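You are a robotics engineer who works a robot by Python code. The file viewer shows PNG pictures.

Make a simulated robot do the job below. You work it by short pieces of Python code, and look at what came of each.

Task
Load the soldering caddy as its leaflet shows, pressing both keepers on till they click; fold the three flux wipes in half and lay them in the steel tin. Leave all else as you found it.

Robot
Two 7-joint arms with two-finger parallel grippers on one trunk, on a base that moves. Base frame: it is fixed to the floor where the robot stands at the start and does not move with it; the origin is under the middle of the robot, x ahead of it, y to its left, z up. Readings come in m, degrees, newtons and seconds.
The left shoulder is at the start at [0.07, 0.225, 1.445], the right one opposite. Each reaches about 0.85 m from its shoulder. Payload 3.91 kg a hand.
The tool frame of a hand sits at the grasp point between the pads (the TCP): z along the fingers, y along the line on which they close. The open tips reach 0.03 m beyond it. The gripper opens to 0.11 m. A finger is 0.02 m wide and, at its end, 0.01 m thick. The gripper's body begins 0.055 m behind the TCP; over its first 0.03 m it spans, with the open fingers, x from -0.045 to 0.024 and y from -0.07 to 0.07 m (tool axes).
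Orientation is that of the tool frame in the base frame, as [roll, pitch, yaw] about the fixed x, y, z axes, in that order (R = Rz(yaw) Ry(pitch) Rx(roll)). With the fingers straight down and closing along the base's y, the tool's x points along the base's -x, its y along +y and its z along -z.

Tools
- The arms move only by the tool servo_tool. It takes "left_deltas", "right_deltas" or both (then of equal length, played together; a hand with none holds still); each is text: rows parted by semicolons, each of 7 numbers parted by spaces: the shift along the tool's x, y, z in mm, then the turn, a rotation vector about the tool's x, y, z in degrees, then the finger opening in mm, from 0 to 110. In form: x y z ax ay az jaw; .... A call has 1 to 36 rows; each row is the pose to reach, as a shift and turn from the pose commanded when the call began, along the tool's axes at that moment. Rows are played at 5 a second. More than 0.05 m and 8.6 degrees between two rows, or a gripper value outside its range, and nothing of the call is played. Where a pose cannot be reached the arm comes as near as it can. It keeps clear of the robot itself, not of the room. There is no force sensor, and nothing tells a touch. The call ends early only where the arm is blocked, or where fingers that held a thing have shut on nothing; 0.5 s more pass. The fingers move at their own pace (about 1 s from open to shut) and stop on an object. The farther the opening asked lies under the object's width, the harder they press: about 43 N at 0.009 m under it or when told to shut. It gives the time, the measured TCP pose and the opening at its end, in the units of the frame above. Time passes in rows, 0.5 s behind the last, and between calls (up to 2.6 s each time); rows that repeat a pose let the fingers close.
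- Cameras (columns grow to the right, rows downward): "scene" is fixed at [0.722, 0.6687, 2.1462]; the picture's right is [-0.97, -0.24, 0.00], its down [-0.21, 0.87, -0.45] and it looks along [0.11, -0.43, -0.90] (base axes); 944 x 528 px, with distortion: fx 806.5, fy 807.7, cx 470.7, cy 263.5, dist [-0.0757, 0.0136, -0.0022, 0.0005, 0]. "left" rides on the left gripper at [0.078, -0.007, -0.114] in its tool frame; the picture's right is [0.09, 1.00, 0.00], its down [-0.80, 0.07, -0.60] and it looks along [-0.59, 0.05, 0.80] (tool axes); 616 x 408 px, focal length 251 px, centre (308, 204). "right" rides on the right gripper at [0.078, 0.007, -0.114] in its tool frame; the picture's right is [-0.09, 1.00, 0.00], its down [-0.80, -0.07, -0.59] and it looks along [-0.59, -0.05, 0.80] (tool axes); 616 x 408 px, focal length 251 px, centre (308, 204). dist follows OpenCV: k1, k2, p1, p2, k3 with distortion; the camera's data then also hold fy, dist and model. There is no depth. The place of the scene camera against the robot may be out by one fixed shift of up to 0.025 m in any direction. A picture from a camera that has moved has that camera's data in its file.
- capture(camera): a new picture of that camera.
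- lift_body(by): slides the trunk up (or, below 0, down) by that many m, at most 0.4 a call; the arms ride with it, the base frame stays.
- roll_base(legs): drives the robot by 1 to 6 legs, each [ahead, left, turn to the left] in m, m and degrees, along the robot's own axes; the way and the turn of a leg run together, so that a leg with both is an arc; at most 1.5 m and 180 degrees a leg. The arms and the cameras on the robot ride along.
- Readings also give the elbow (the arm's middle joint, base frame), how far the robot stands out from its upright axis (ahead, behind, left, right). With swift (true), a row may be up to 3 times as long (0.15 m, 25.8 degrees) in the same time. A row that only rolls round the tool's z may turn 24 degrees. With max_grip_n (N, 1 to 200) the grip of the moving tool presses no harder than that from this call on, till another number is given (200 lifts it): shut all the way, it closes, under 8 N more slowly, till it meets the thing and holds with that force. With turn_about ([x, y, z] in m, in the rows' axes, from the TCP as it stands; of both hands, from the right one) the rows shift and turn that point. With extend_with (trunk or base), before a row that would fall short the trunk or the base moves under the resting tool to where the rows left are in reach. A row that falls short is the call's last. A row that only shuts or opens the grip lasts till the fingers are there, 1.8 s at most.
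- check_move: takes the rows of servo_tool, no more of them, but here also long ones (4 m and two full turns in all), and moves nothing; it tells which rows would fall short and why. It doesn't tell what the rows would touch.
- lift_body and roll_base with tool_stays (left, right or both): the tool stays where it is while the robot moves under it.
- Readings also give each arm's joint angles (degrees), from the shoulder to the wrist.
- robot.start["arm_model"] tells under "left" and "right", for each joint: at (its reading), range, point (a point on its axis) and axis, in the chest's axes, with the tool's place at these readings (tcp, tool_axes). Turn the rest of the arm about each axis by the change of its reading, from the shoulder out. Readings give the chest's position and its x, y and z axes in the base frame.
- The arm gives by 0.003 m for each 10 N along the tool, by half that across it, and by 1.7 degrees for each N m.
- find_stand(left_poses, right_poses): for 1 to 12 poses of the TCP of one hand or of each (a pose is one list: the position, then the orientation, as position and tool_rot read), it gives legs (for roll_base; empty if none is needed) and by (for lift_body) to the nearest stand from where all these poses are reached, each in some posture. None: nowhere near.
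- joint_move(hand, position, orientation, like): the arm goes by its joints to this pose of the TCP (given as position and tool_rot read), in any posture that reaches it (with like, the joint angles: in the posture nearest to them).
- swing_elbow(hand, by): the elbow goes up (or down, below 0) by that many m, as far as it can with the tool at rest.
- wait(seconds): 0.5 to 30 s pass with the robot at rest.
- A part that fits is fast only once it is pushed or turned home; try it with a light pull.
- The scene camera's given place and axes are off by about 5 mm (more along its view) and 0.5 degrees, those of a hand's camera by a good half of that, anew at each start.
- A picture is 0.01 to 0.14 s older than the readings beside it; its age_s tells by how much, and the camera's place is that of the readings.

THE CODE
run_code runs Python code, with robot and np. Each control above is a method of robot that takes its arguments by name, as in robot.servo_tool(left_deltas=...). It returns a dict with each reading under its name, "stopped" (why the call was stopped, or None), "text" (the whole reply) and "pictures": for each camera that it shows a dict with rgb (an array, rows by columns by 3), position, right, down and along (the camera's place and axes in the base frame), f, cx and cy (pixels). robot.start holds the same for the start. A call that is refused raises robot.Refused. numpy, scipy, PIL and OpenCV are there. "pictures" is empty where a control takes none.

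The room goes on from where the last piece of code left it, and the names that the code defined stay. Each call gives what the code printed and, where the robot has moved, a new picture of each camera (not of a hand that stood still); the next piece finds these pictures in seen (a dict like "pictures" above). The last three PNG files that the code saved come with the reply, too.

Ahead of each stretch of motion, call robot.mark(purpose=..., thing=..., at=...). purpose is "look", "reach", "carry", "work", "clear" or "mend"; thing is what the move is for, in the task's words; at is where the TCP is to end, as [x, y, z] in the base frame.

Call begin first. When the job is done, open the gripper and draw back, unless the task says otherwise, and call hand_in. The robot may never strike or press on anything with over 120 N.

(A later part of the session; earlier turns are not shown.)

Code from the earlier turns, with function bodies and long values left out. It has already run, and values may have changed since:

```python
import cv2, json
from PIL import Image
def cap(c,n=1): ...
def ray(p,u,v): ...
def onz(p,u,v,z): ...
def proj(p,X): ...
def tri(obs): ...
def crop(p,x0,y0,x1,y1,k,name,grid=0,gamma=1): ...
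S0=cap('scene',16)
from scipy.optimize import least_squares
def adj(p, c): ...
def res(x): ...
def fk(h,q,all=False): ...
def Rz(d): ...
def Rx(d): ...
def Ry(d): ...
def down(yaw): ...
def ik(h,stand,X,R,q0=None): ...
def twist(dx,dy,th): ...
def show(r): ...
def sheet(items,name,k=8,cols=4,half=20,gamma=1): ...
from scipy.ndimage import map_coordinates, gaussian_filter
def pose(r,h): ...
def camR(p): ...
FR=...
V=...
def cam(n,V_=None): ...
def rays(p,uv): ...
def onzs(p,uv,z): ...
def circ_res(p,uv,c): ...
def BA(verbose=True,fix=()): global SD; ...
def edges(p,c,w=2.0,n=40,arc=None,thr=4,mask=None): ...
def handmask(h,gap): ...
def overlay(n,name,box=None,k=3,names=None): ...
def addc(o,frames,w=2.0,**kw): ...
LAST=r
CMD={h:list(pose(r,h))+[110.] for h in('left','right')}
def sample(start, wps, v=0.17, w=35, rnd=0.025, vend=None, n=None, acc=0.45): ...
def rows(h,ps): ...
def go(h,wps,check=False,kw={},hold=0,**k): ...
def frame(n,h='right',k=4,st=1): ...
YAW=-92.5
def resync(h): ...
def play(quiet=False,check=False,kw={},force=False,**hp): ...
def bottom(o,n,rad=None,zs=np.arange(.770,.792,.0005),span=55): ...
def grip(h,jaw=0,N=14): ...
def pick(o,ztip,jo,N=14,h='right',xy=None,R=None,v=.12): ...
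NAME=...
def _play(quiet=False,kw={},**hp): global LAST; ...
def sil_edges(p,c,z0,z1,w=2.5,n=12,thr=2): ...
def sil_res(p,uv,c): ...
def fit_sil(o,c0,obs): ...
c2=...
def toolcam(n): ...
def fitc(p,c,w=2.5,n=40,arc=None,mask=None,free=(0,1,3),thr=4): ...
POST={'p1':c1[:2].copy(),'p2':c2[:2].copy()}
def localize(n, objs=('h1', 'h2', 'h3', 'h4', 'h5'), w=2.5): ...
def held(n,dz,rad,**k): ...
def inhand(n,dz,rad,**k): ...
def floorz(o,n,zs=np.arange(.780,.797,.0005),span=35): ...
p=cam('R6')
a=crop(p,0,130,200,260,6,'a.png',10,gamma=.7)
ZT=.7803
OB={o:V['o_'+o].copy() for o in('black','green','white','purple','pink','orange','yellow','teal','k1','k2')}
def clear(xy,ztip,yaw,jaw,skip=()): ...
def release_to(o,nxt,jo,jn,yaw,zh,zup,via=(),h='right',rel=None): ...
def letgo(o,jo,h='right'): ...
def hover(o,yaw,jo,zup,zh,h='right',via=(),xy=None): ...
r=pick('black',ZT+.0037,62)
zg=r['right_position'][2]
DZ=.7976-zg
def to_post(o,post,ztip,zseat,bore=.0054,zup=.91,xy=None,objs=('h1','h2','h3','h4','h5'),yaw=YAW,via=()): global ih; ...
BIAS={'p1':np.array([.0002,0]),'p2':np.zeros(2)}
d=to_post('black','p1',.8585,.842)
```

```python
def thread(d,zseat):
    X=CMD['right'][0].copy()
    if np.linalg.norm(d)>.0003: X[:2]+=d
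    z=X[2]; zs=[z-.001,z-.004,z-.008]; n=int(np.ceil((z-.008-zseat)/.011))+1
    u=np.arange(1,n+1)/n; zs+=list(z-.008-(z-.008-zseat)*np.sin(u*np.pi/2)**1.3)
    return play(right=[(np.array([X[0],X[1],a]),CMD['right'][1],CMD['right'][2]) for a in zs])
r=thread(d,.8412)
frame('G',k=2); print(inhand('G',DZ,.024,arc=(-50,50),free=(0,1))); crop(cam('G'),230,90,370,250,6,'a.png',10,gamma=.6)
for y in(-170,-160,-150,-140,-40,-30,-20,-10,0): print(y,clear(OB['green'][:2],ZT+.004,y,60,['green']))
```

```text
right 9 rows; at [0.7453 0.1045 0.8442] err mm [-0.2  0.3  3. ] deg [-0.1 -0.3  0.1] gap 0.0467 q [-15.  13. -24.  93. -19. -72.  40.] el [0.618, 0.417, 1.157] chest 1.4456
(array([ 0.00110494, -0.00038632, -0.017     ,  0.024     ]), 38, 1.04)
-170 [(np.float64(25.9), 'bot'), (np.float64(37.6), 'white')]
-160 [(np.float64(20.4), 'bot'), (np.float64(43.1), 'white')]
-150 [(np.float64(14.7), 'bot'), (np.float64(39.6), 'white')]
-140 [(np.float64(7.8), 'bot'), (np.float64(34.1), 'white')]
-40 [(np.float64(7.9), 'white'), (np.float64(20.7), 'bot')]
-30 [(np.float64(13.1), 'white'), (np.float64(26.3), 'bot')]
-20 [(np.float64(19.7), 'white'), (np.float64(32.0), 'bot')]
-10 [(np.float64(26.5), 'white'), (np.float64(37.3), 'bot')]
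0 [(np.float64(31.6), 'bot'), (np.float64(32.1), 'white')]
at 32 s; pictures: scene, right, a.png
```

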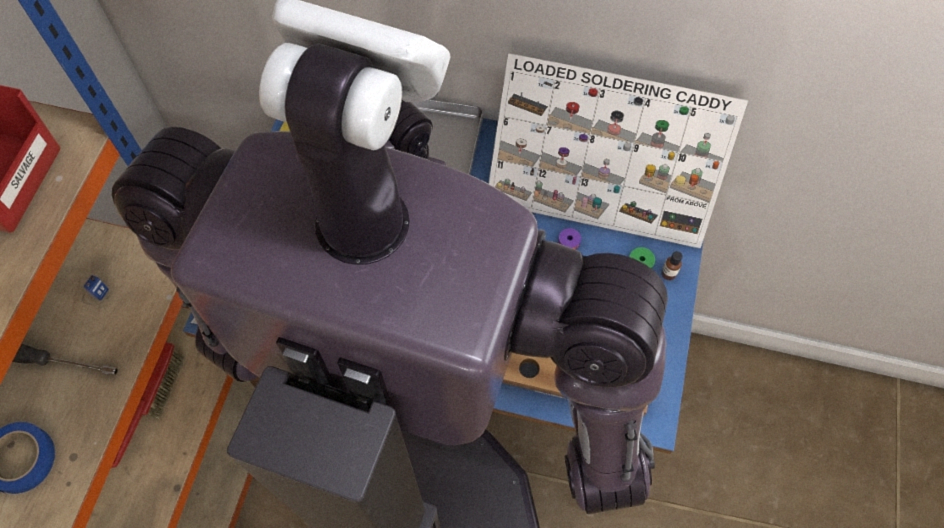

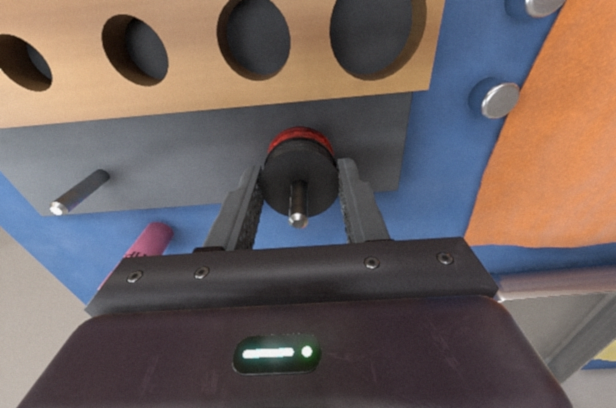

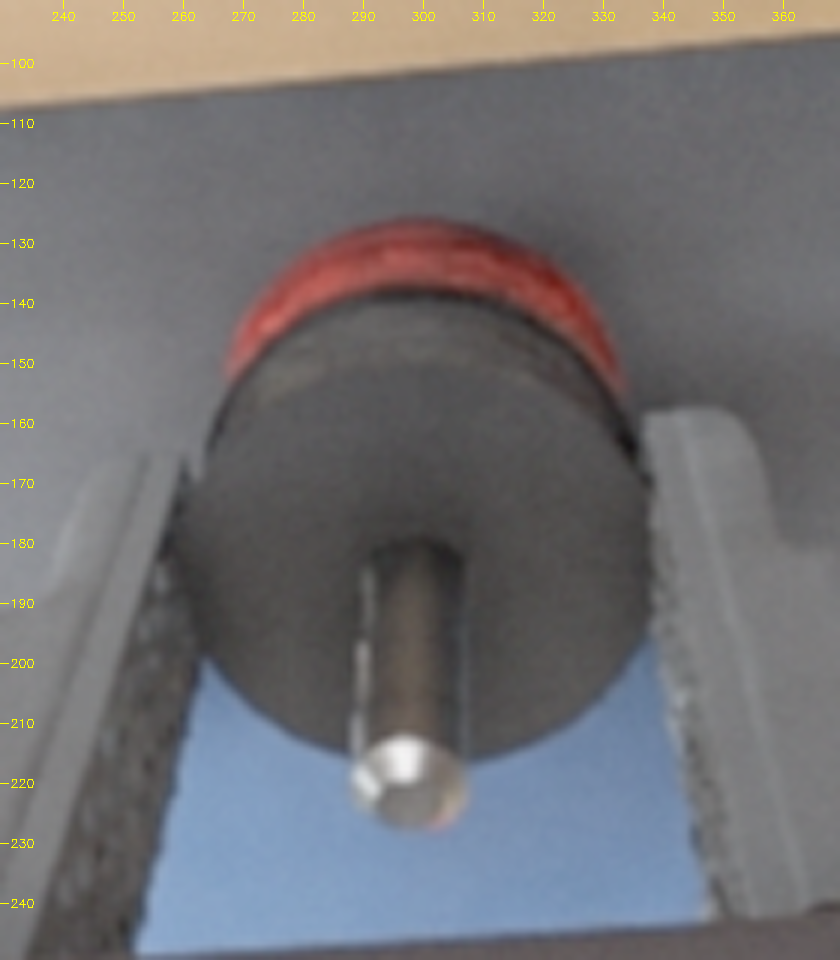

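```python
frame('R8'); localize('R8',('h1','h2','h3','h4'))
ZT=.778; ZP=.788
letgo('black',60)
r=hover('green',-150,60,.91,.885)
frame('R9'); localize('R9',('white','pink'))
print(fitc(cam('R9'),V['o_greenH']),V['o_green'])
overlay('R9','a.png',k=2)
```

```text
R8 pose corr [-0.3   0.29 -0.13  0.11 -0.68 -0.31] {'h1': (25, 0.25), 'h2': (32, 0.27), 'h3': (40, 0.3), 'h4': (28, 0.27)}
right 2 rows; at [0.7449 0.1047 0.8435] err mm [-0.6  0.5 -0.4] deg [-0.  -0.   0.1] gap 0.0597 q [-15.  13. -25.  93. -18. -72.  40.] el [0.617, 0.417, 1.157] chest 1.4453
right 13 rows; at [ 0.5629 -0.0798  0.8849] err mm [-0.1 -0.6 -0.1] deg [ 0.1 -0.   0.2] gap 0.0597 q [ 14.   2.   7.  66.  -4. -80.  49.] el [0.645, 0.264, 1.159] chest 1.4455
R9 pose corr [ 0.35  0.46 -0.93 -0.46 -0.57  0.6 ] {'white': (36, 0.39), 'pink': (18, 0.42)}
(array([ 0.56248209, -0.07939886,  0.7977327 ,  0.00519259]), 40, 0.1) [ 0.56303712 -0.07921131  0.79784895  0.02400328]
at 36 s; pictures: scene, right, a.png
```

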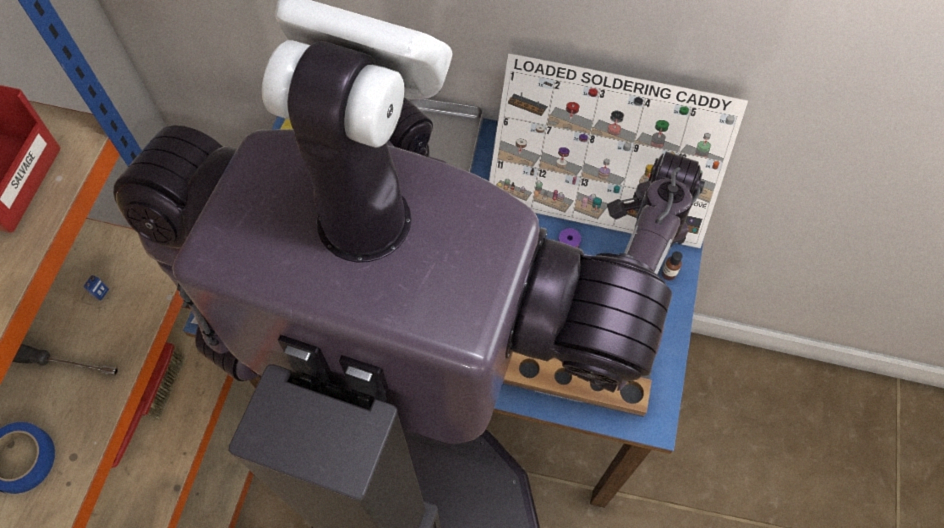

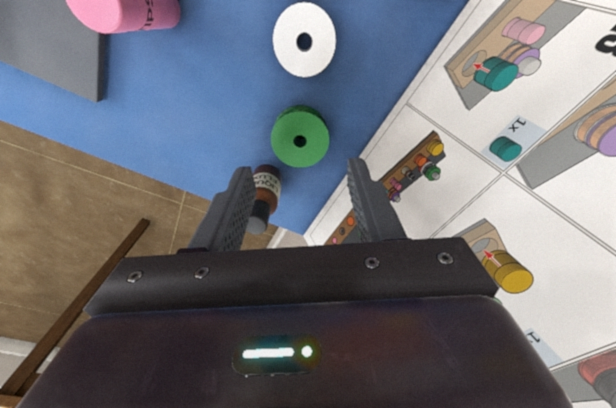

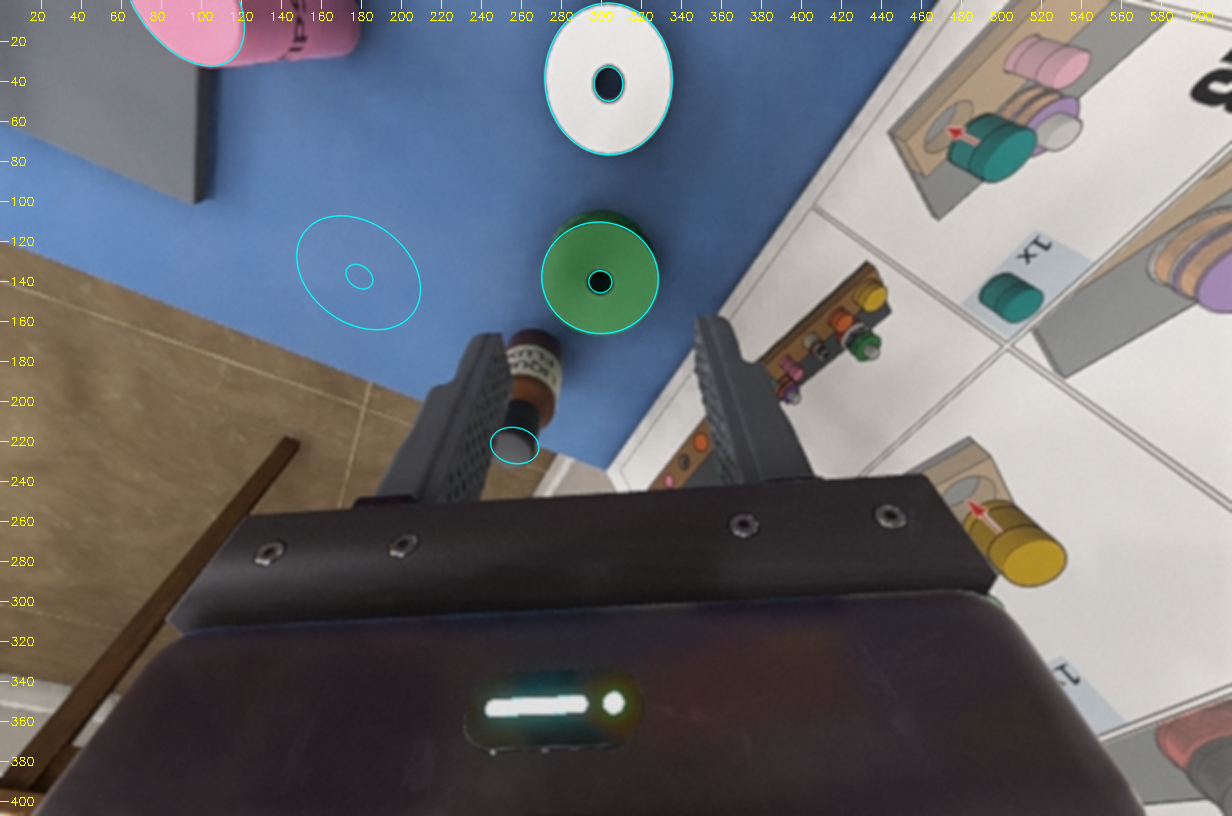

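```python
addc('bot',['R9'],2.5)
Sx=adj(S0,V['c_scene']); a=crop(Sx,770,70,944,390,4,'a.png',20)
for h in('left','right'):
    X,R=pose(robot.start,h)
    for (x0,x1,y,z0,z1),col in (((-.045,.024,.07,-.055,-.085),(255,0,0)),((-.075,.03,.04,-.10,-.16),(0,255,0)),((-.01,.01,.055,.03,.03),(0,255,255))):
        B=np.array([[x,yy,z] for x in(x0,x1) for yy in(-y,y) for z in(z0,z1)]); uv=(proj(Sx,B@R.T+X)-[770,70]+.5)*4
        for i in range(8):
            for j in range(i):
                if bin(i^j).count('1')==1: cv2.line(a,tuple(uv[i].astype(int)),tuple(uv[j].astype(int)),col,1)
Image.fromarray(a).save('a.png')
Lp=np.array([V['p_'+k] for k in('lc','lc2','fp','fg','o10','y9','g4')]); m=Lp.mean(0); nL=np.linalg.svd(Lp-m)[2][2]; nL*=np.sign(nL[1]); print(nL,m)
def leafclear(X,R):
    out=[]
    for (x0,x1,y,z0,z1) in((-.045,.024,.07,-.055,-.085),(-.08,.04,.06,-.085,-.2),(.05,.10,.03,-.09,-.14),(-.012,.012,.05,.03,0)):
        B=np.array([[x,yy,z] for x in(x0,x1) for yy in(-y,y) for z in(z0,z1)])@R.T+X; out.append(round(float(((B-m)@nL).min()),3))
    return out
mL=m
print(leafclear(np.array([.563,-.079,.815]),down(-150)),leafclear(np.array([.7016,-.098,.812]),down(-92.5)),leafclear(np.array([.826,-.105,.835]),down(-92.5)))
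```

```text
[0.04038229 0.86542053 0.49941623] [ 0.5619816  -0.18560068  0.86675931]
[0.022, 0.028, 0.113, 0.009] [0.042, 0.027, 0.142, 0.029] [0.053, 0.038, 0.153, 0.039]
at 36 s; pictures: a.png
```

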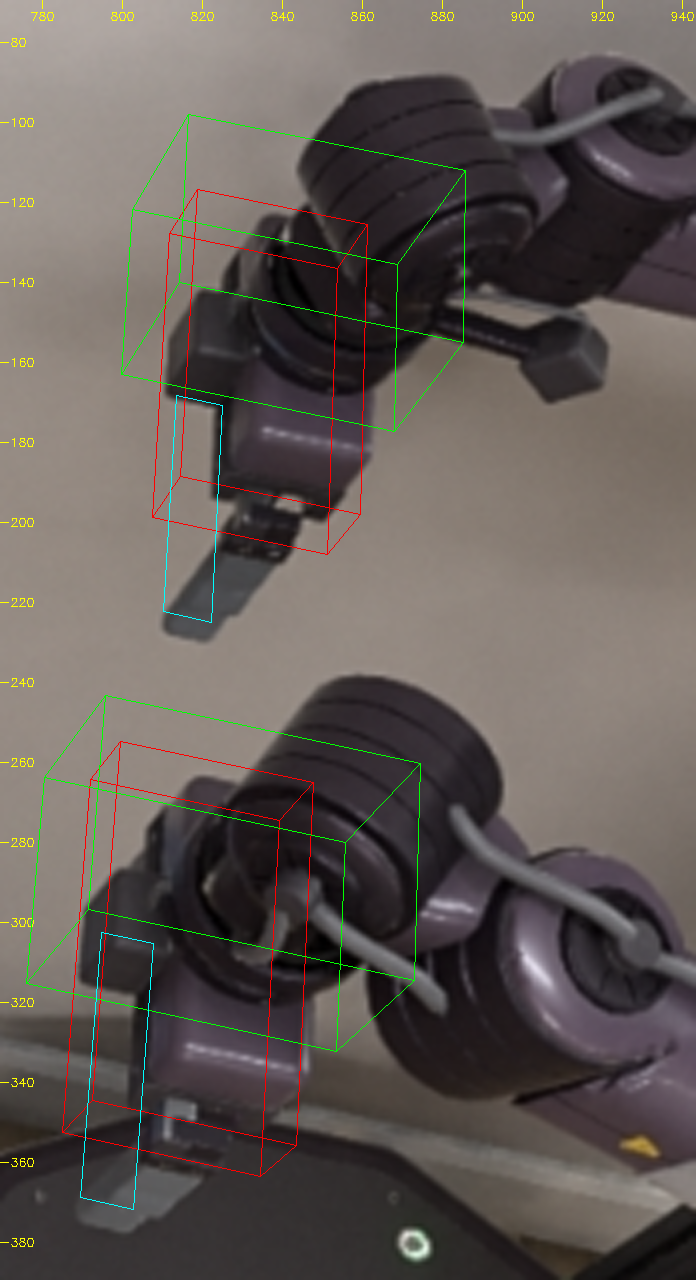

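```python
r=pick('green',.785,60,xy=np.array([.5628,-.0792])); zg=r['right_position'][2]; OB.pop('green')
assert .043<r['right_finger_gap']<.049
DZ=.7978-zg
d=to_post('green','p1',.8585,.865,zup=.915)
```

```text
right 6 rows; at [ 0.563  -0.0799  0.8149] err mm [ 0.2 -0.7 -0.1] deg [ 0.  -0.2  0.2] gap 0.0473 q [ 20.   3.   6.  46.  -3. -66.  49.] el [0.638, 0.235, 1.17] chest 1.4455
in hand (array([ 0.00063348, -0.000284  , -0.0171    ,  0.0053688 ]), 40, 0.11)
right 15 rows; at [0.7457 0.1041 0.8992] err mm [0.2 0.4 0.8] deg [0.  0.  0.4] gap 0.0473 q [-20.  11. -20. 104. -18. -82.  35.] el [0.633, 0.438, 1.16] chest 1.4454
H pose corr [-0.28  0.27  0.01 -0.01 -0.7  -0.01] {'h1': (27, 0.11), 'h2': (35, 0.13), 'h3': (40, 0.13), 'h4': (40, 0.16), 'h5': (23, 0.21)}
bore (array([0.74556893, 0.1033844 , 0.8821    , 0.00541987]), 40, 0.08) off mm [-0.61505886 -0.33168651] inhand (array([ 0.00070247, -0.0003129 , -0.0171    ,  0.00545771]), 40, 0.08)
at 43 s; pictures: scene, right
```

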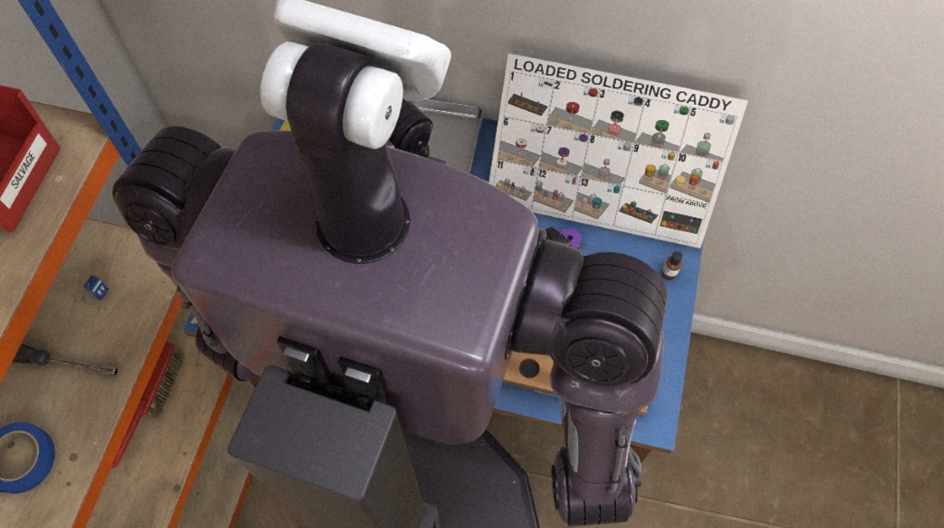

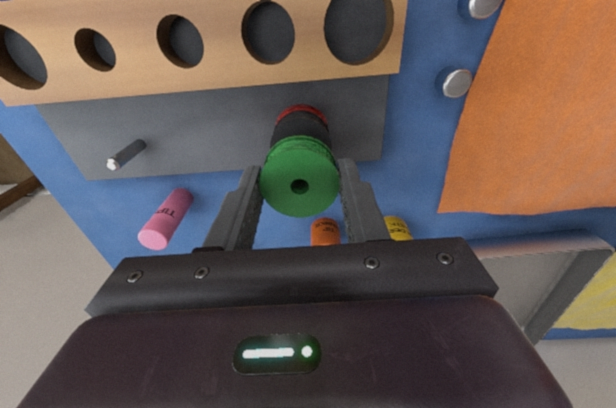

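```python
r=thread(d*.7,.8640)
frame('R10'); localize('R10'); print(inhand('R10',DZ,.024,arc=(-50,50),free=(0,1))); crop(cam('R10'),260,150,340,230,12,'a.png',5,gamma=.7)
crop(cam('R6'),475,70,560,140,12,'b.png',5,gamma=1);
```

```text
right 7 rows; at [0.7454 0.1042 0.8649] err mm [0.4 0.8 0.9] deg [0.  0.  0.3] gap 0.0473 q [-17.  13. -23.  97. -20. -76.  40.] el [0.621, 0.425, 1.157] chest 1.4445
R10 pose corr [-0.31  0.11 -0.04 -0.08  0.05 -0.33] {'h1': (26, 0.21), 'h2': (33, 0.19), 'h3': (40, 0.19), 'h4': (40, 0.24)}
(array([ 0.00049847, -0.00040629, -0.0171    ,  0.024     ]), 40, 0.12)
at 44 s; pictures: scene, right, a.png, b.png
```

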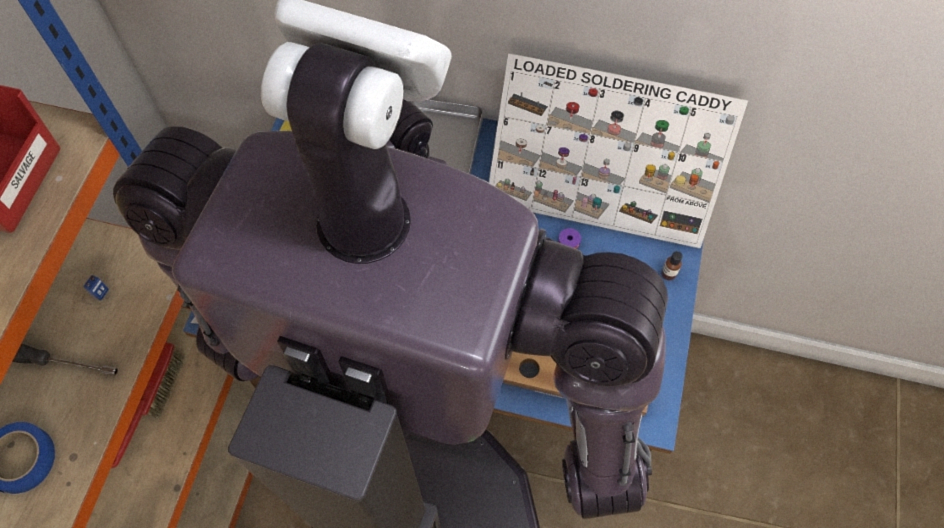

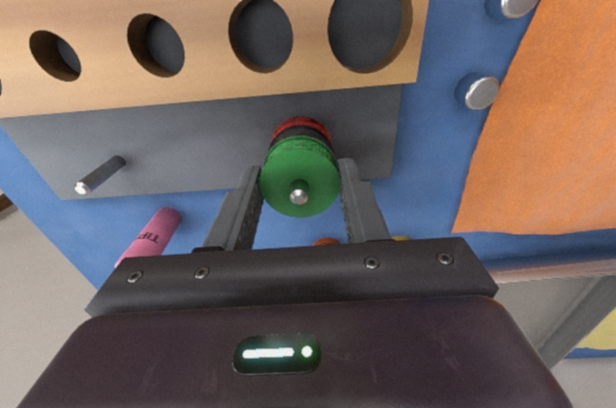

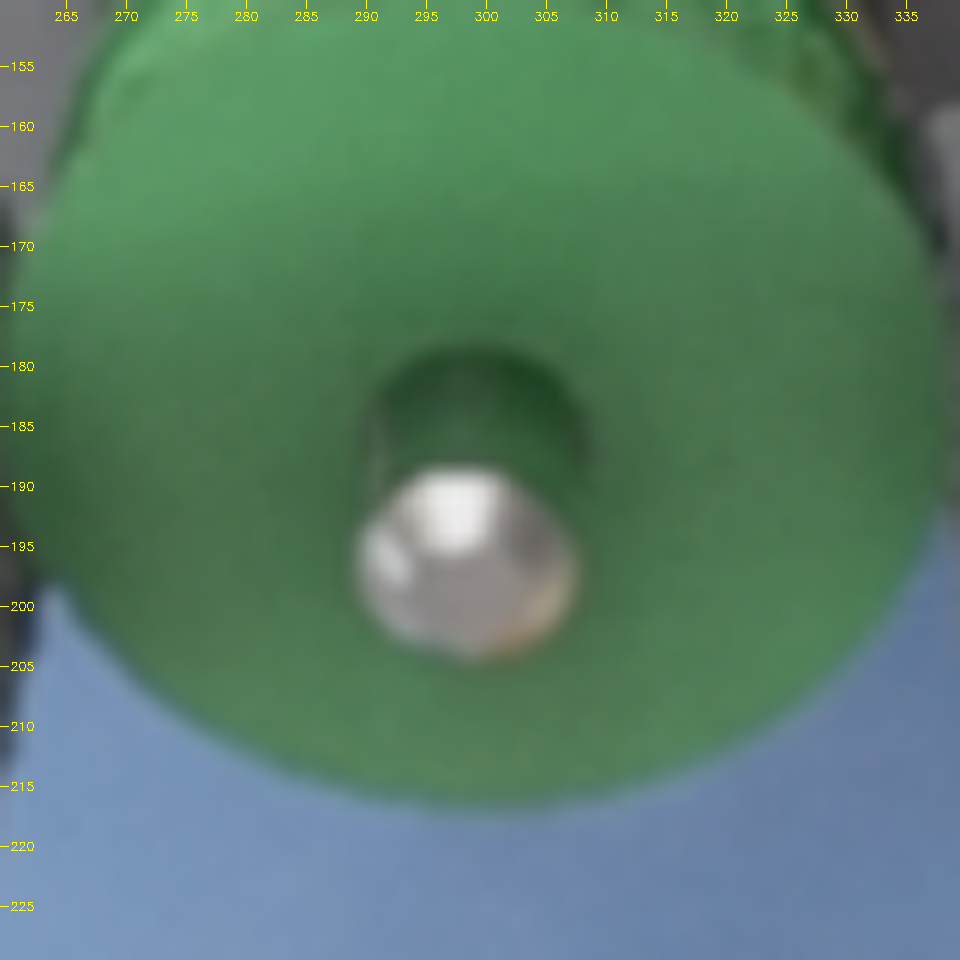

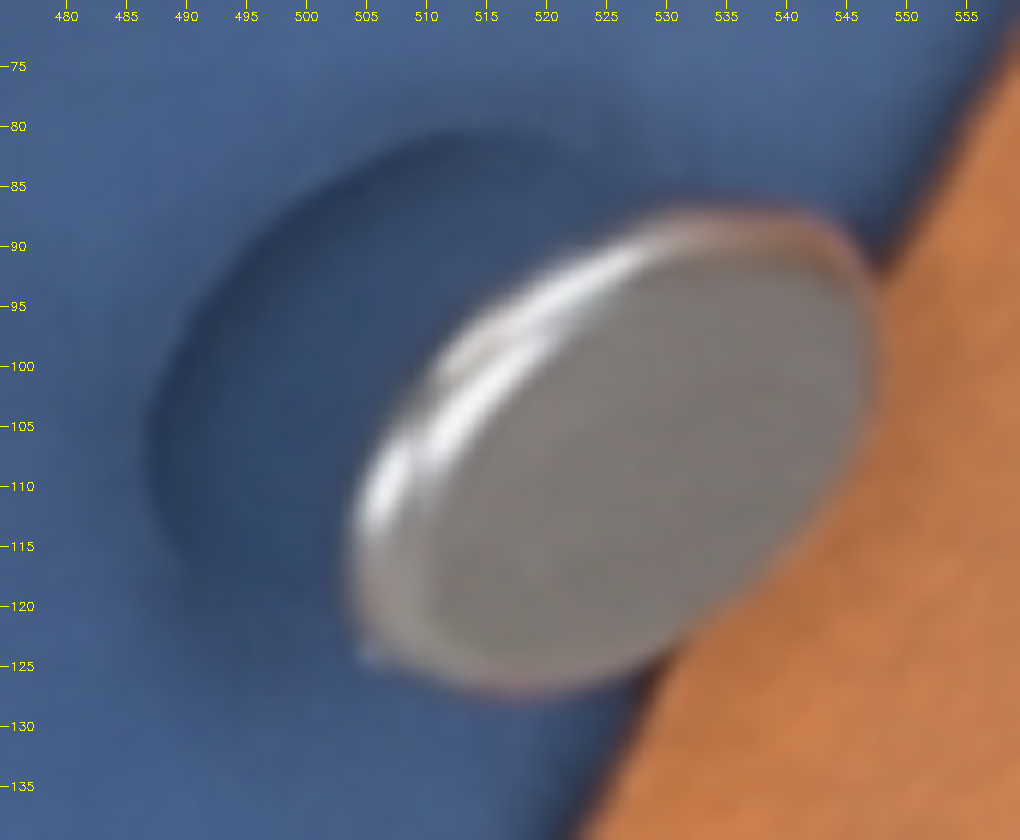

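```python
def multifit(frames,c,w=2.5,n=40,arcs=None,free=(0,1,2,3),its=3):
    c=np.array(c,float)
    for it in range(its):
        E={f:edges(cam(f),c,w,n,arc=(arcs(f,c) if arcs else None),mask=None) for f in frames}; E={f:e for f,e in E.items() if len(e)>5}
        def fn(x):
            cc=c.copy(); cc[list(free)]=x; return np.concatenate([circ_res(cam(f),e,cc) for f,e in E.items()])
        s=least_squares(fn,c[list(free)],loss='soft_l1',f_scale=.3,x_scale=.001); c[list(free)]=s.x; w=min(w,1.8)
    print(np.round(c*1000,2),{f:(len(e),round(float(np.sqrt(np.mean(circ_res(cam(f),e,c)**2))),2)) for f,e in E.items()}); return c
def near(span):
    def f(n,c):
        a=np.degrees(np.arctan2(*(cam(n)['position'][:2]-c[:2])[::-1])); return (a-span,a+span)
    return f
def far(span):
    def f(n,c):
        a=np.degrees(np.arctan2(*(c[:2]-cam(n)['position'][:2])[::-1])); return (a-span,a+span)
    return f
print('tip chamfer'); t1=multifit(['R10','R8','L1','R1'],[*POST['p1'],.8568,.005],arcs=near(110))
t1b=multifit(['R10','R8'],[*POST['p1'],.8568,.005],arcs=near(110))
t2=multifit(['R10','R8','R6','R5','R4','R1'],[*POST['p2'],.829,.005],arcs=near(110))
print('keeper'); k=multifit(['R6','R8','R10','R5','R4','R1'],[.8719,.1283,.794,.011],arcs=near(120))
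kt=multifit(['R6','R8','R10','R5','R4','R1'],[k[0],k[1],k[2]+.002,.009],arcs=far(60),free=(2,3))
kb=multifit(['R6','R8','R10'],[k[0],k[1],.779,k[3]],arcs=near(60),free=(2,))
k2=multifit(['R10','R5','R4','R8'],[.8793,.179,k[2],k[3]],arcs=None,free=(0,1))
```

```text
tip chamfer
[744.84 103.05 857.88   4.95] {'R10': (40, 0.2), 'R8': (38, 0.59), 'L1': (33, 0.25), 'R1': (32, 0.34)}
[744.99 103.58 858.46   4.86] {'R10': (40, 0.21), 'R8': (39, 0.59)}
[595.34 109.29 829.35   4.61] {'R10': (35, 0.64), 'R8': (38, 0.55), 'R6': (38, 0.41), 'R5': (39, 0.46), 'R4': (28, 0.44), 'R1': (22, 0.6)}
keeper
[872.2  128.27 794.55  10.6 ] {'R6': (39, 0.49), 'R8': (40, 0.5), 'R10': (40, 0.47), 'R5': (40, 0.46), 'R4': (40, 0.25), 'R1': (40, 0.26)}
[872.2  128.27 794.58  10.83] {'R6': (40, 0.41), 'R8': (39, 0.81), 'R10': (39, 0.76), 'R5': (39, 0.79), 'R4': (32, 1.05), 'R1': (32, 1.12)}
[872.2  128.27 777.73  10.6 ] {'R6': (40, 0.49), 'R8': (40, 0.29), 'R10': (40, 0.19)}
[879.45 179.49 794.55  10.6 ] {'R10': (15, 0.22), 'R5': (15, 0.35), 'R4': (17, 0.31), 'R8': (14, 0.62)}
at 44 s; pictures: none, as the robot has not moved
```

```python
V['o_k1']=k.copy(); V['o_k2']=k2.copy()
letgo('green',60)
r=hover('k1',YAW,38,.91,.865)
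frame('R11'); localize('R11',('h1','h2'))
kk=multifit(['R11'],k,free=(0,1,3)); kk2=multifit(['R11'],k2,free=(0,1,3))
crop(cam('R11'),240,20,360,200,6,'a.png',10);
```

```text
right 1 rows; at [0.7444 0.1036 0.8647] err mm [-0.6  0.2  0.7] deg [0.  0.  0.3] gap 0.0603 q [-17.  13. -23.  97. -20. -76.  40.] el [0.621, 0.425, 1.157] chest 1.4445
right 9 rows; at [0.8725 0.1287 0.865 ] err mm [0.3 0.4 0. ] deg [0.  0.2 0.1] gap 0.0423 q [ -7.  11. -49.  91.  -9. -78.  54.] el [0.63, 0.38, 1.148] chest 1.4445
R11 pose corr [-1.    0.76 -0.05 -0.39 -0.4   0.23] {'h1': (40, 0.11), 'h2': (40, 0.1)}
[872.45 128.3  794.55  10.56] {'R11': (40, 0.33)}
[879.78 179.43 794.55  10.51] {'R11': (40, 0.41)}
at 48 s; pictures: scene, right, a.png
```

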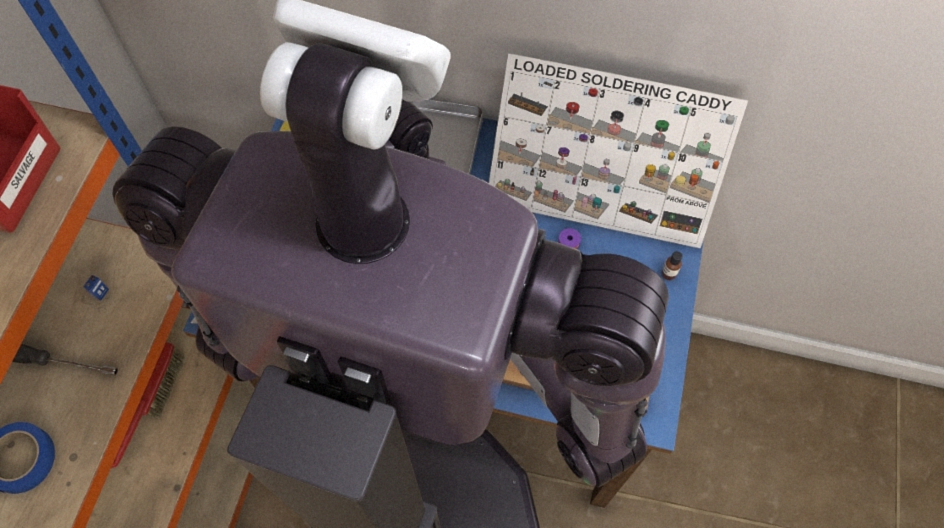

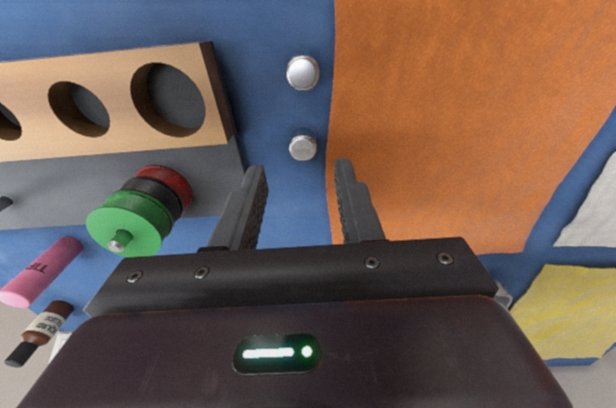

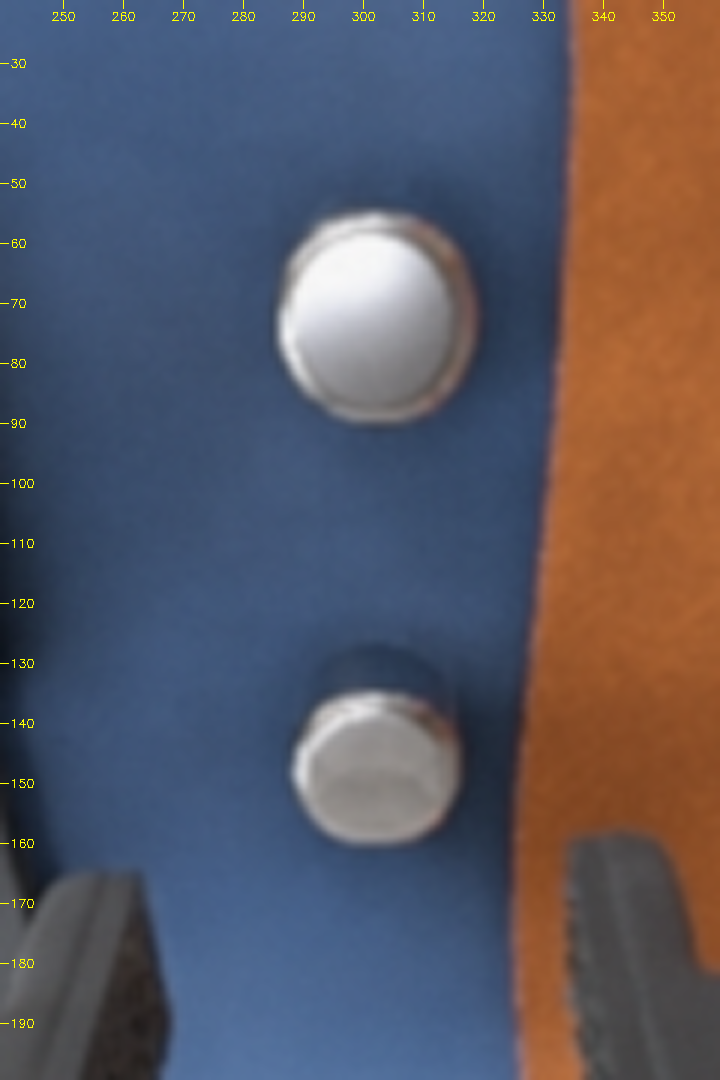

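```python
r=pick('k1',.7835,34,N=200,xy=np.array([.8727,.1286])); zg=r['right_position'][2]; OB.pop('k1')
frame('K0'); localize('K0',('h1',)); DZ=k[2]-zg
print(inhand('K0',DZ,.0106,arc=(130,230),free=(0,1)), inhand('K0',DZ,.0106,arc=(-50,50),free=(0,1)))
crop(cam('K0'),265,145,335,215,12,'a.png',5);
```

```text
right 6 rows; at [0.8726 0.129  0.8141] err mm [-0.1  0.4  0.6] deg [0.1 0.3 0.1] gap 0.0206 q [ -4.   9. -51.  80.  -7. -70.  54.] el [0.639, 0.365, 1.146] chest 1.4445
K0 pose corr [-1.05  0.37  0.15 -0.18 -0.26 -0.19] {'h1': (40, 0.11)}
(array([ 0.000263  ,  0.00056313, -0.0195545 ,  0.0106    ]), 40, 0.54) (array([ 0.00051357, -0.00025921, -0.0195545 ,  0.0106    ]), 40, 0.19)
at 50 s; pictures: scene, right, a.png
```

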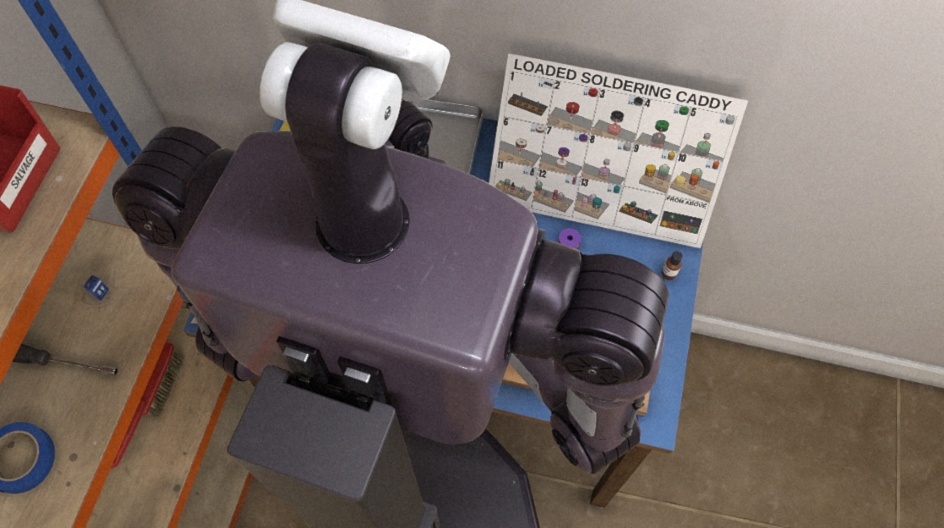

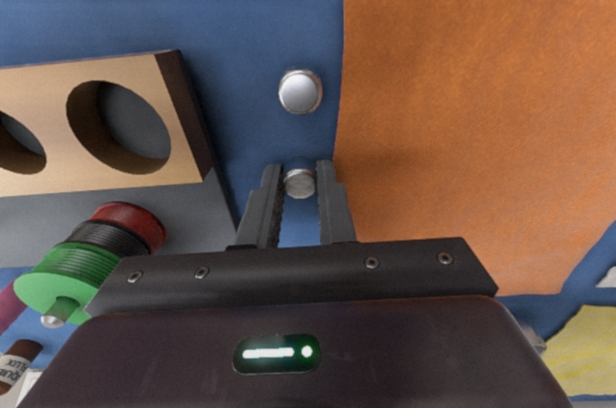

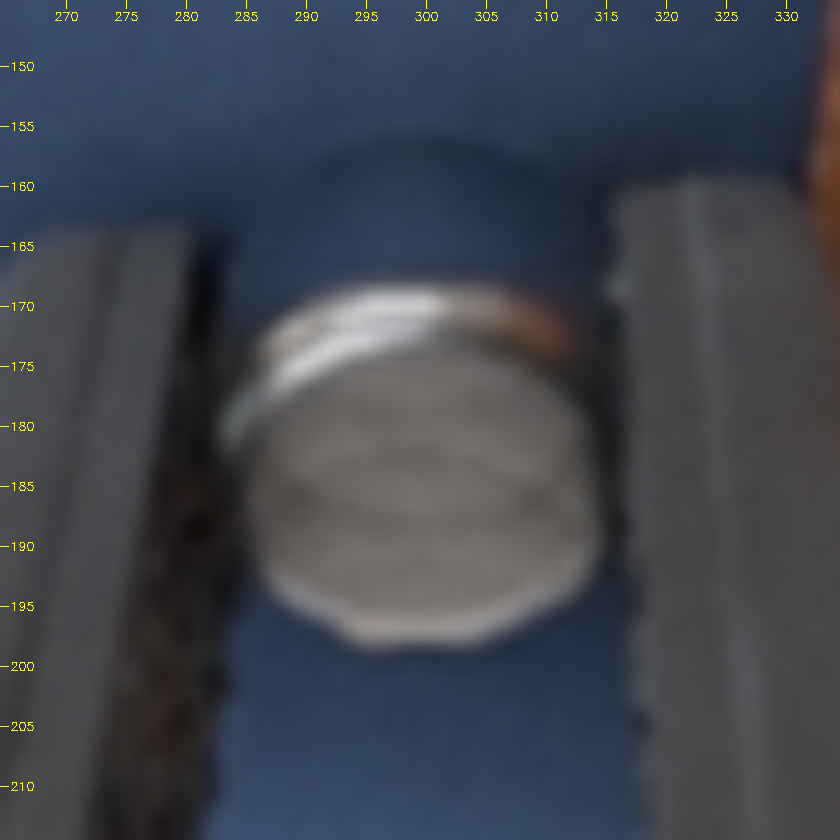

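```python
def keeper_to(post,ztip,off,zup,objs=('h1','h2','h3','h4','h5'),via=()):
    t=POST[post]+BIAS[post]-(Rz(YAW)@np.r_[off,0])[:2]; X=CMD['right'][0]
    robot.mark(purpose='carry',thing='keeper',at=[float(t[0]),float(t[1]),float(ztip+zg-ZT)])
    go('right',[([X[0],X[1],zup],None,None)]+list(via)+[([t[0],t[1],zup],down(YAW),None),([t[0],t[1],ztip+(zg-ZT)+.003],None,None)],rnd=.015,acc=.35)
    frame('H'); localize('H',objs)
    # keeper's place from the camera's refined pose and its known place in the hand
    p=cam('H'); q=toolcam('H'); Xk=p['position']+camR(p)@camR(q).T@(np.r_[off,DZ-.012]-q['position'])
    d=POST[post]-Xk[:2]; print('keeper at',Xk,'off mm',d*1000, inhand('H',DZ,.0106,arc=(-50,50),free=(0,1))); return d
BIAS['p1']=np.zeros(2); POST['p1']=np.array([.7449,.1032])
d=keeper_to('p1',.860,np.array([.0004,-.0003]),.918)
crop(cam('H'),250,120,350,220,9,'a.png',5);
```

```text
right 10 rows; at [0.7444 0.1036 0.8991] err mm [-0.8  0.  -0. ] deg [0.  0.1 0.1] gap 0.0206 q [-19.  10. -20. 104. -18. -82.  35.] el [0.633, 0.438, 1.159] chest 1.4445
H pose corr [-0.23  0.12 -0.03  0.   -0.81  0.02] {'h1': (26, 0.11), 'h2': (33, 0.12), 'h3': (40, 0.11), 'h4': (40, 0.16), 'h5': (24, 0.2)}
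keeper at [0.74408867 0.10251599 0.866585  ] off mm [0.81133486 0.68400918] (array([ 0.00016444,  0.00062193, -0.0195545 ,  0.0106    ]), 40, 0.69)
at 53 s; pictures: scene, right, a.png
```

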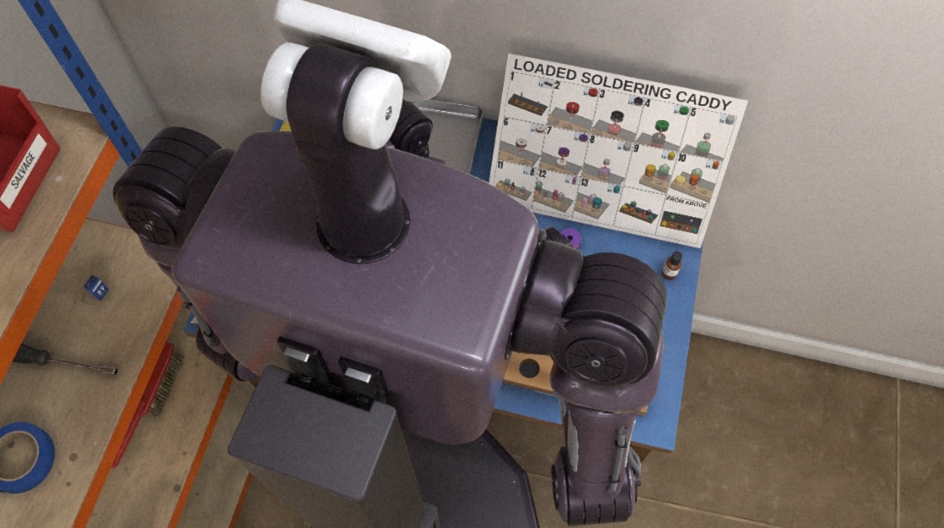

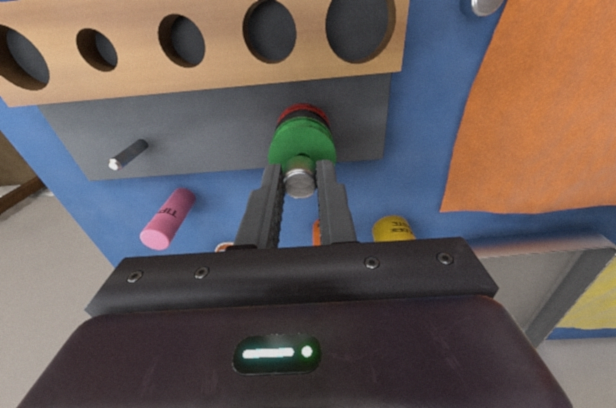

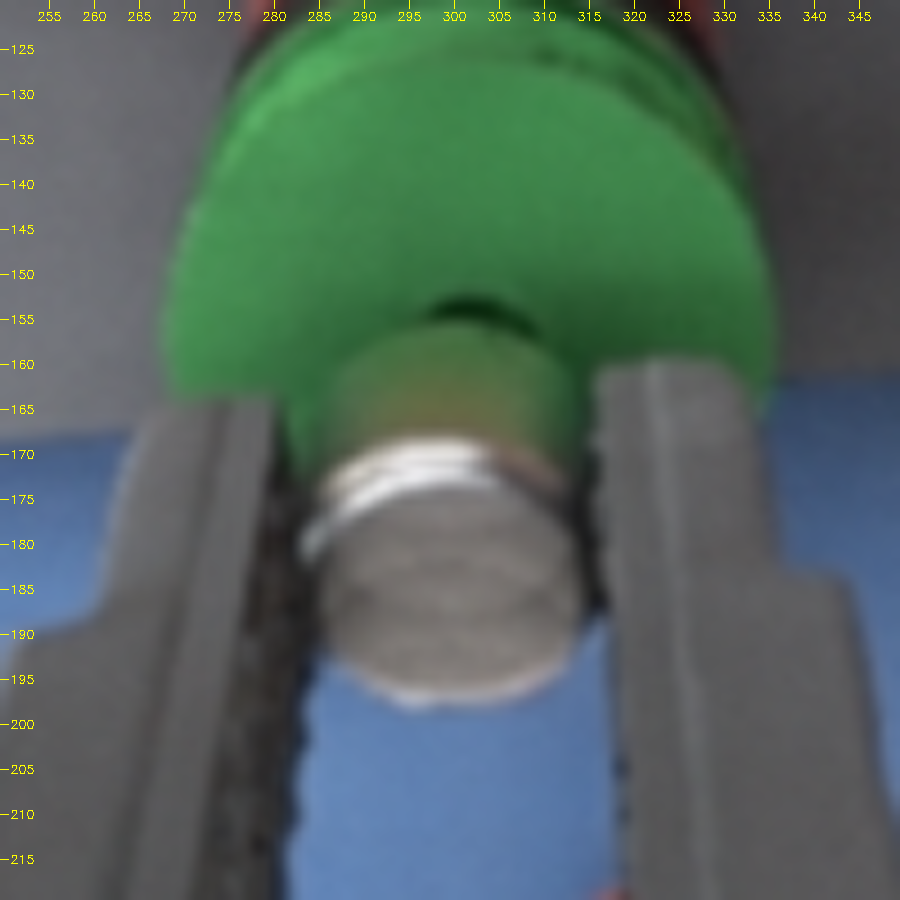

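```python
def press(zs,dxy=(0,0),kw={}):
    X=CMD['right'][0].copy(); X[:2]+=dxy
    return play(kw=kw,right=[(np.array([X[0],X[1],a]),CMD['right'][1],CMD['right'][2]) for a in zs])
robot.mark(purpose='work',thing='keeper: press on till it clicks',at=[.745,.1036,.885])
r=press([.8975,.8955,.893,.8905,.888,.886,.884],(.0006,.0005))
print(r['text'])
frame('G',k=2); crop(cam('G'),250,120,350,220,9,'a.png',5);
```

```text
right 7 rows; at [0.7455 0.1039 0.887 ] err mm [-0.3 -0.2  3. ] deg [-0.1  0.2  0.1] gap 0.0206 q [-19.  11. -22. 102. -17. -80.  36.] el [0.629, 0.4339, 1.159] chest 1.4446
t: 54.2
left_position: [0.9647, 0.0244, 1.0422]
left_tool_rot: [-180.0, -0.1, 82.9]
left_finger_gap: 0.1099
left_joint angles: [-12.0, -0.5, -16.8, 118.2, -13.3, -107.3, 29.0]
left_elbow: [1.114, 0.341, 1.147]
right_position: [0.7455, 0.1039, 0.887]
right_tool_rot: [-179.8, 0.1, 87.6]
right_finger_gap: 0.0206
right_joint angles: [-18.6, 11.2, -21.5, 101.6, -16.8, -79.8, 35.9]
right_elbow: [0.629, 0.4339, 1.159]
right joints allow a turn about the tool's z of: [160.0, -340.0]
trunk travel left (down, up): [-0.94, 0.0]
robot x, y, heading: [0.903, 0.3946, -97.0]
stands out: [0.41, 0.26, 0.28, 0.34]
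chest position: [0.9018, 0.3917, 1.4446]
chest axes: [[-0.1226, -0.9925, -0.0015], [0.9925, -0.1226, 0.0003], [-0.0005, -0.0014, 1.0]]
at 54 s; pictures: scene, right, a.png
```

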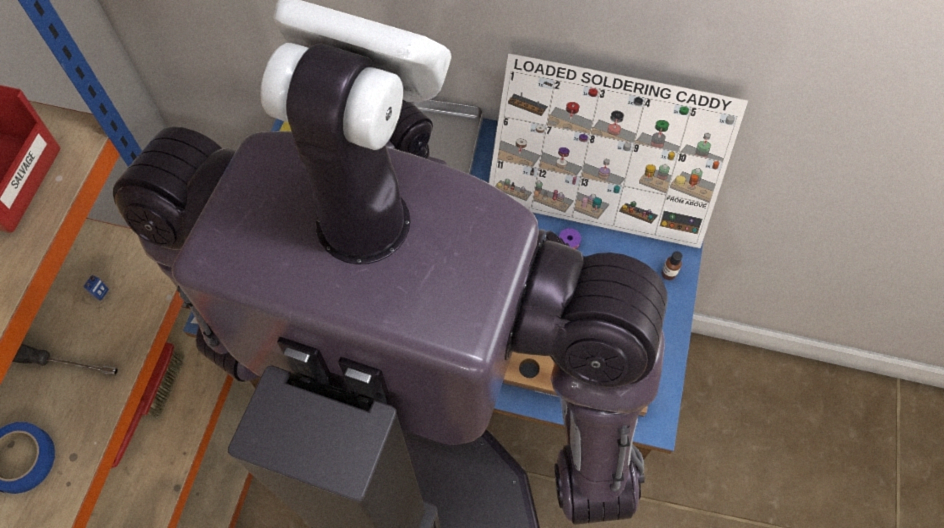

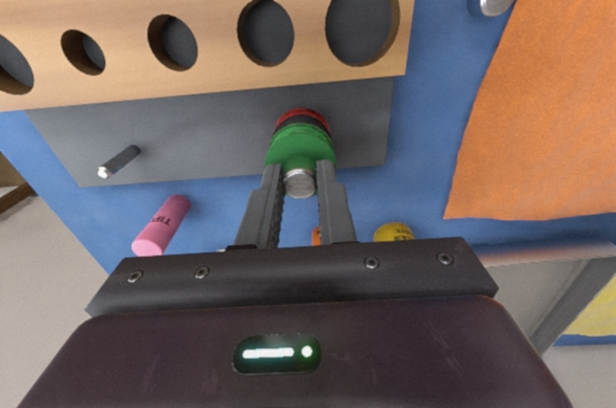

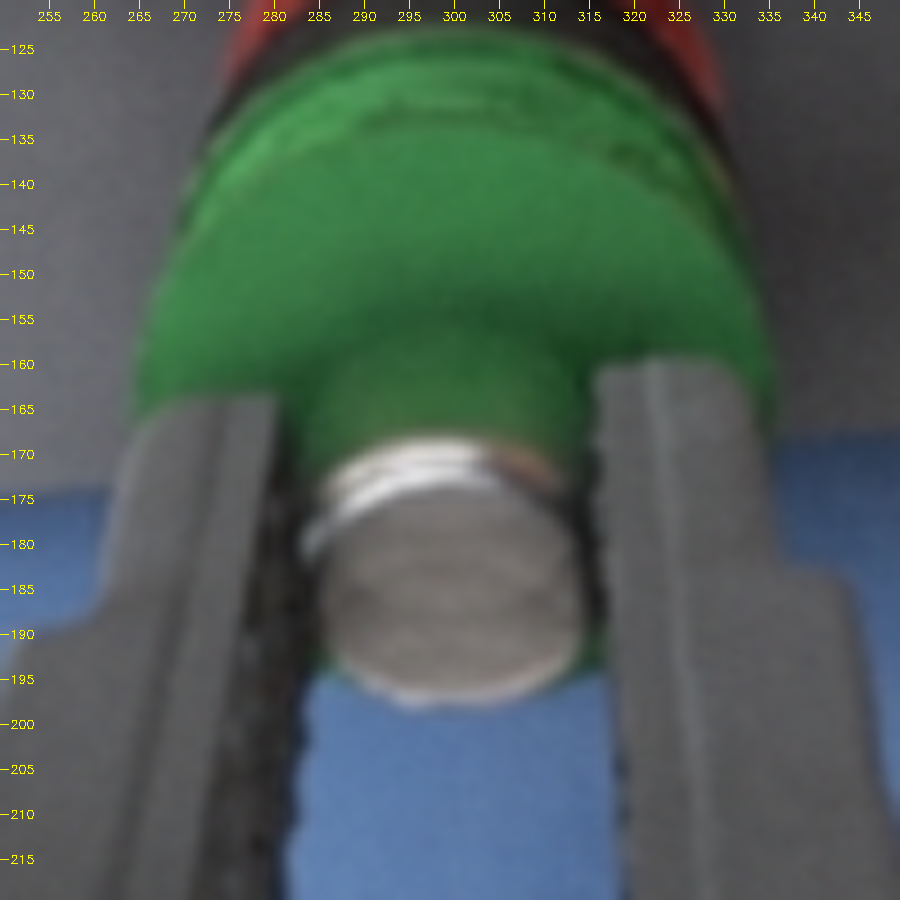

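```python
r=press([.882,.880,.878]); z1=r['right_position'][2]
frame('G',k=2); print(inhand('G',DZ,.0106,arc=(130,230),free=(0,1)))
crop(cam('G'),250,120,350,220,9,'a.png',5);
```

```text
right 3 rows; at [0.7452 0.1036 0.8859] err mm [-0.6 -0.5  7.9] deg [0.  0.2 0.1] gap 0.0206 q [-18.  11. -21. 101. -19. -80.  38.] el [0.628, 0.43, 1.158] chest 1.4453
(array([ 0.0001741 ,  0.00022721, -0.0195545 ,  0.0106    ]), 40, 0.57)
at 55 s; pictures: scene, a.png
```

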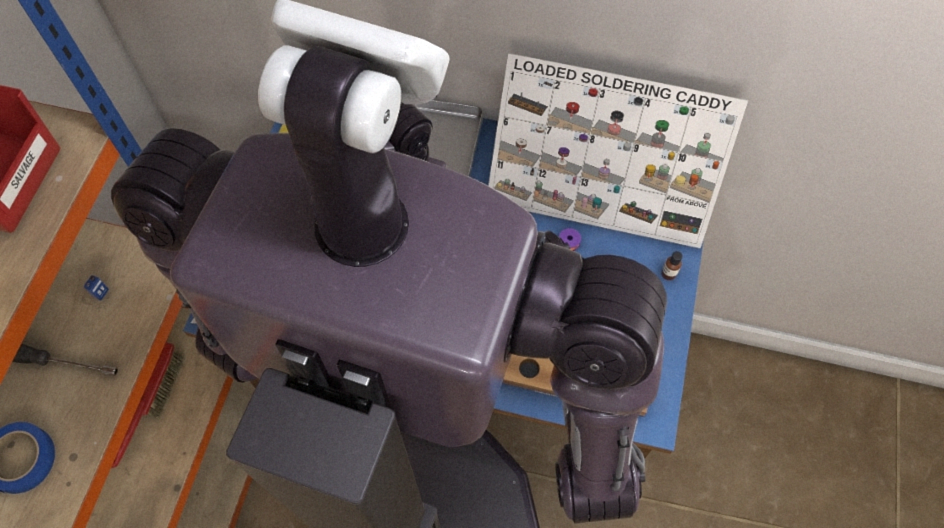

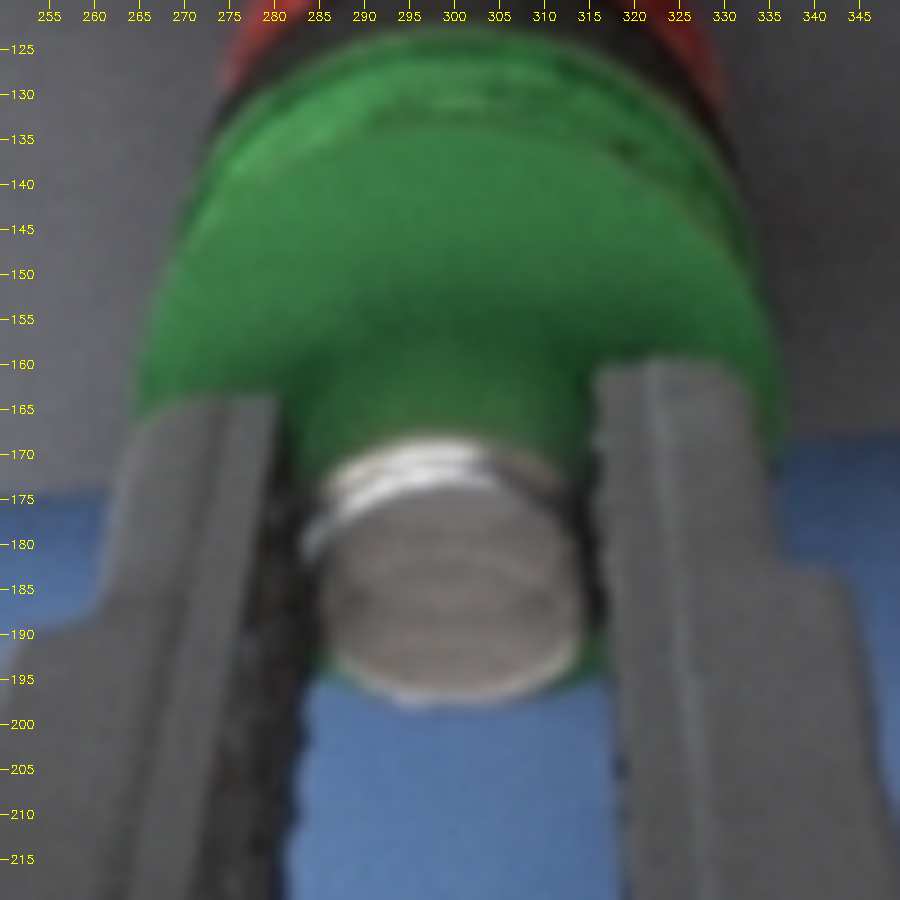

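```python
r=press([.876,.874,.872,.870])
frame('G',k=2); print(inhand('G',DZ,.0106,arc=(130,230),free=(0,1)))
crop(cam('G'),250,120,350,220,9,'a.png',5);
```

```text
right 4 rows; at [0.7451 0.1029 0.8804] err mm [-0.7 -1.2 10.4] deg [-0.2  0.2  0.1] gap 0.0209 q [-17.  12. -22. 100. -19. -78.  38.] el [0.626, 0.429, 1.158] chest 1.4451
(array([ 0.00236639, -0.0003529 , -0.0195545 ,  0.0106    ]), 38, 0.44)
at 56 s; pictures: scene, right, a.png
```

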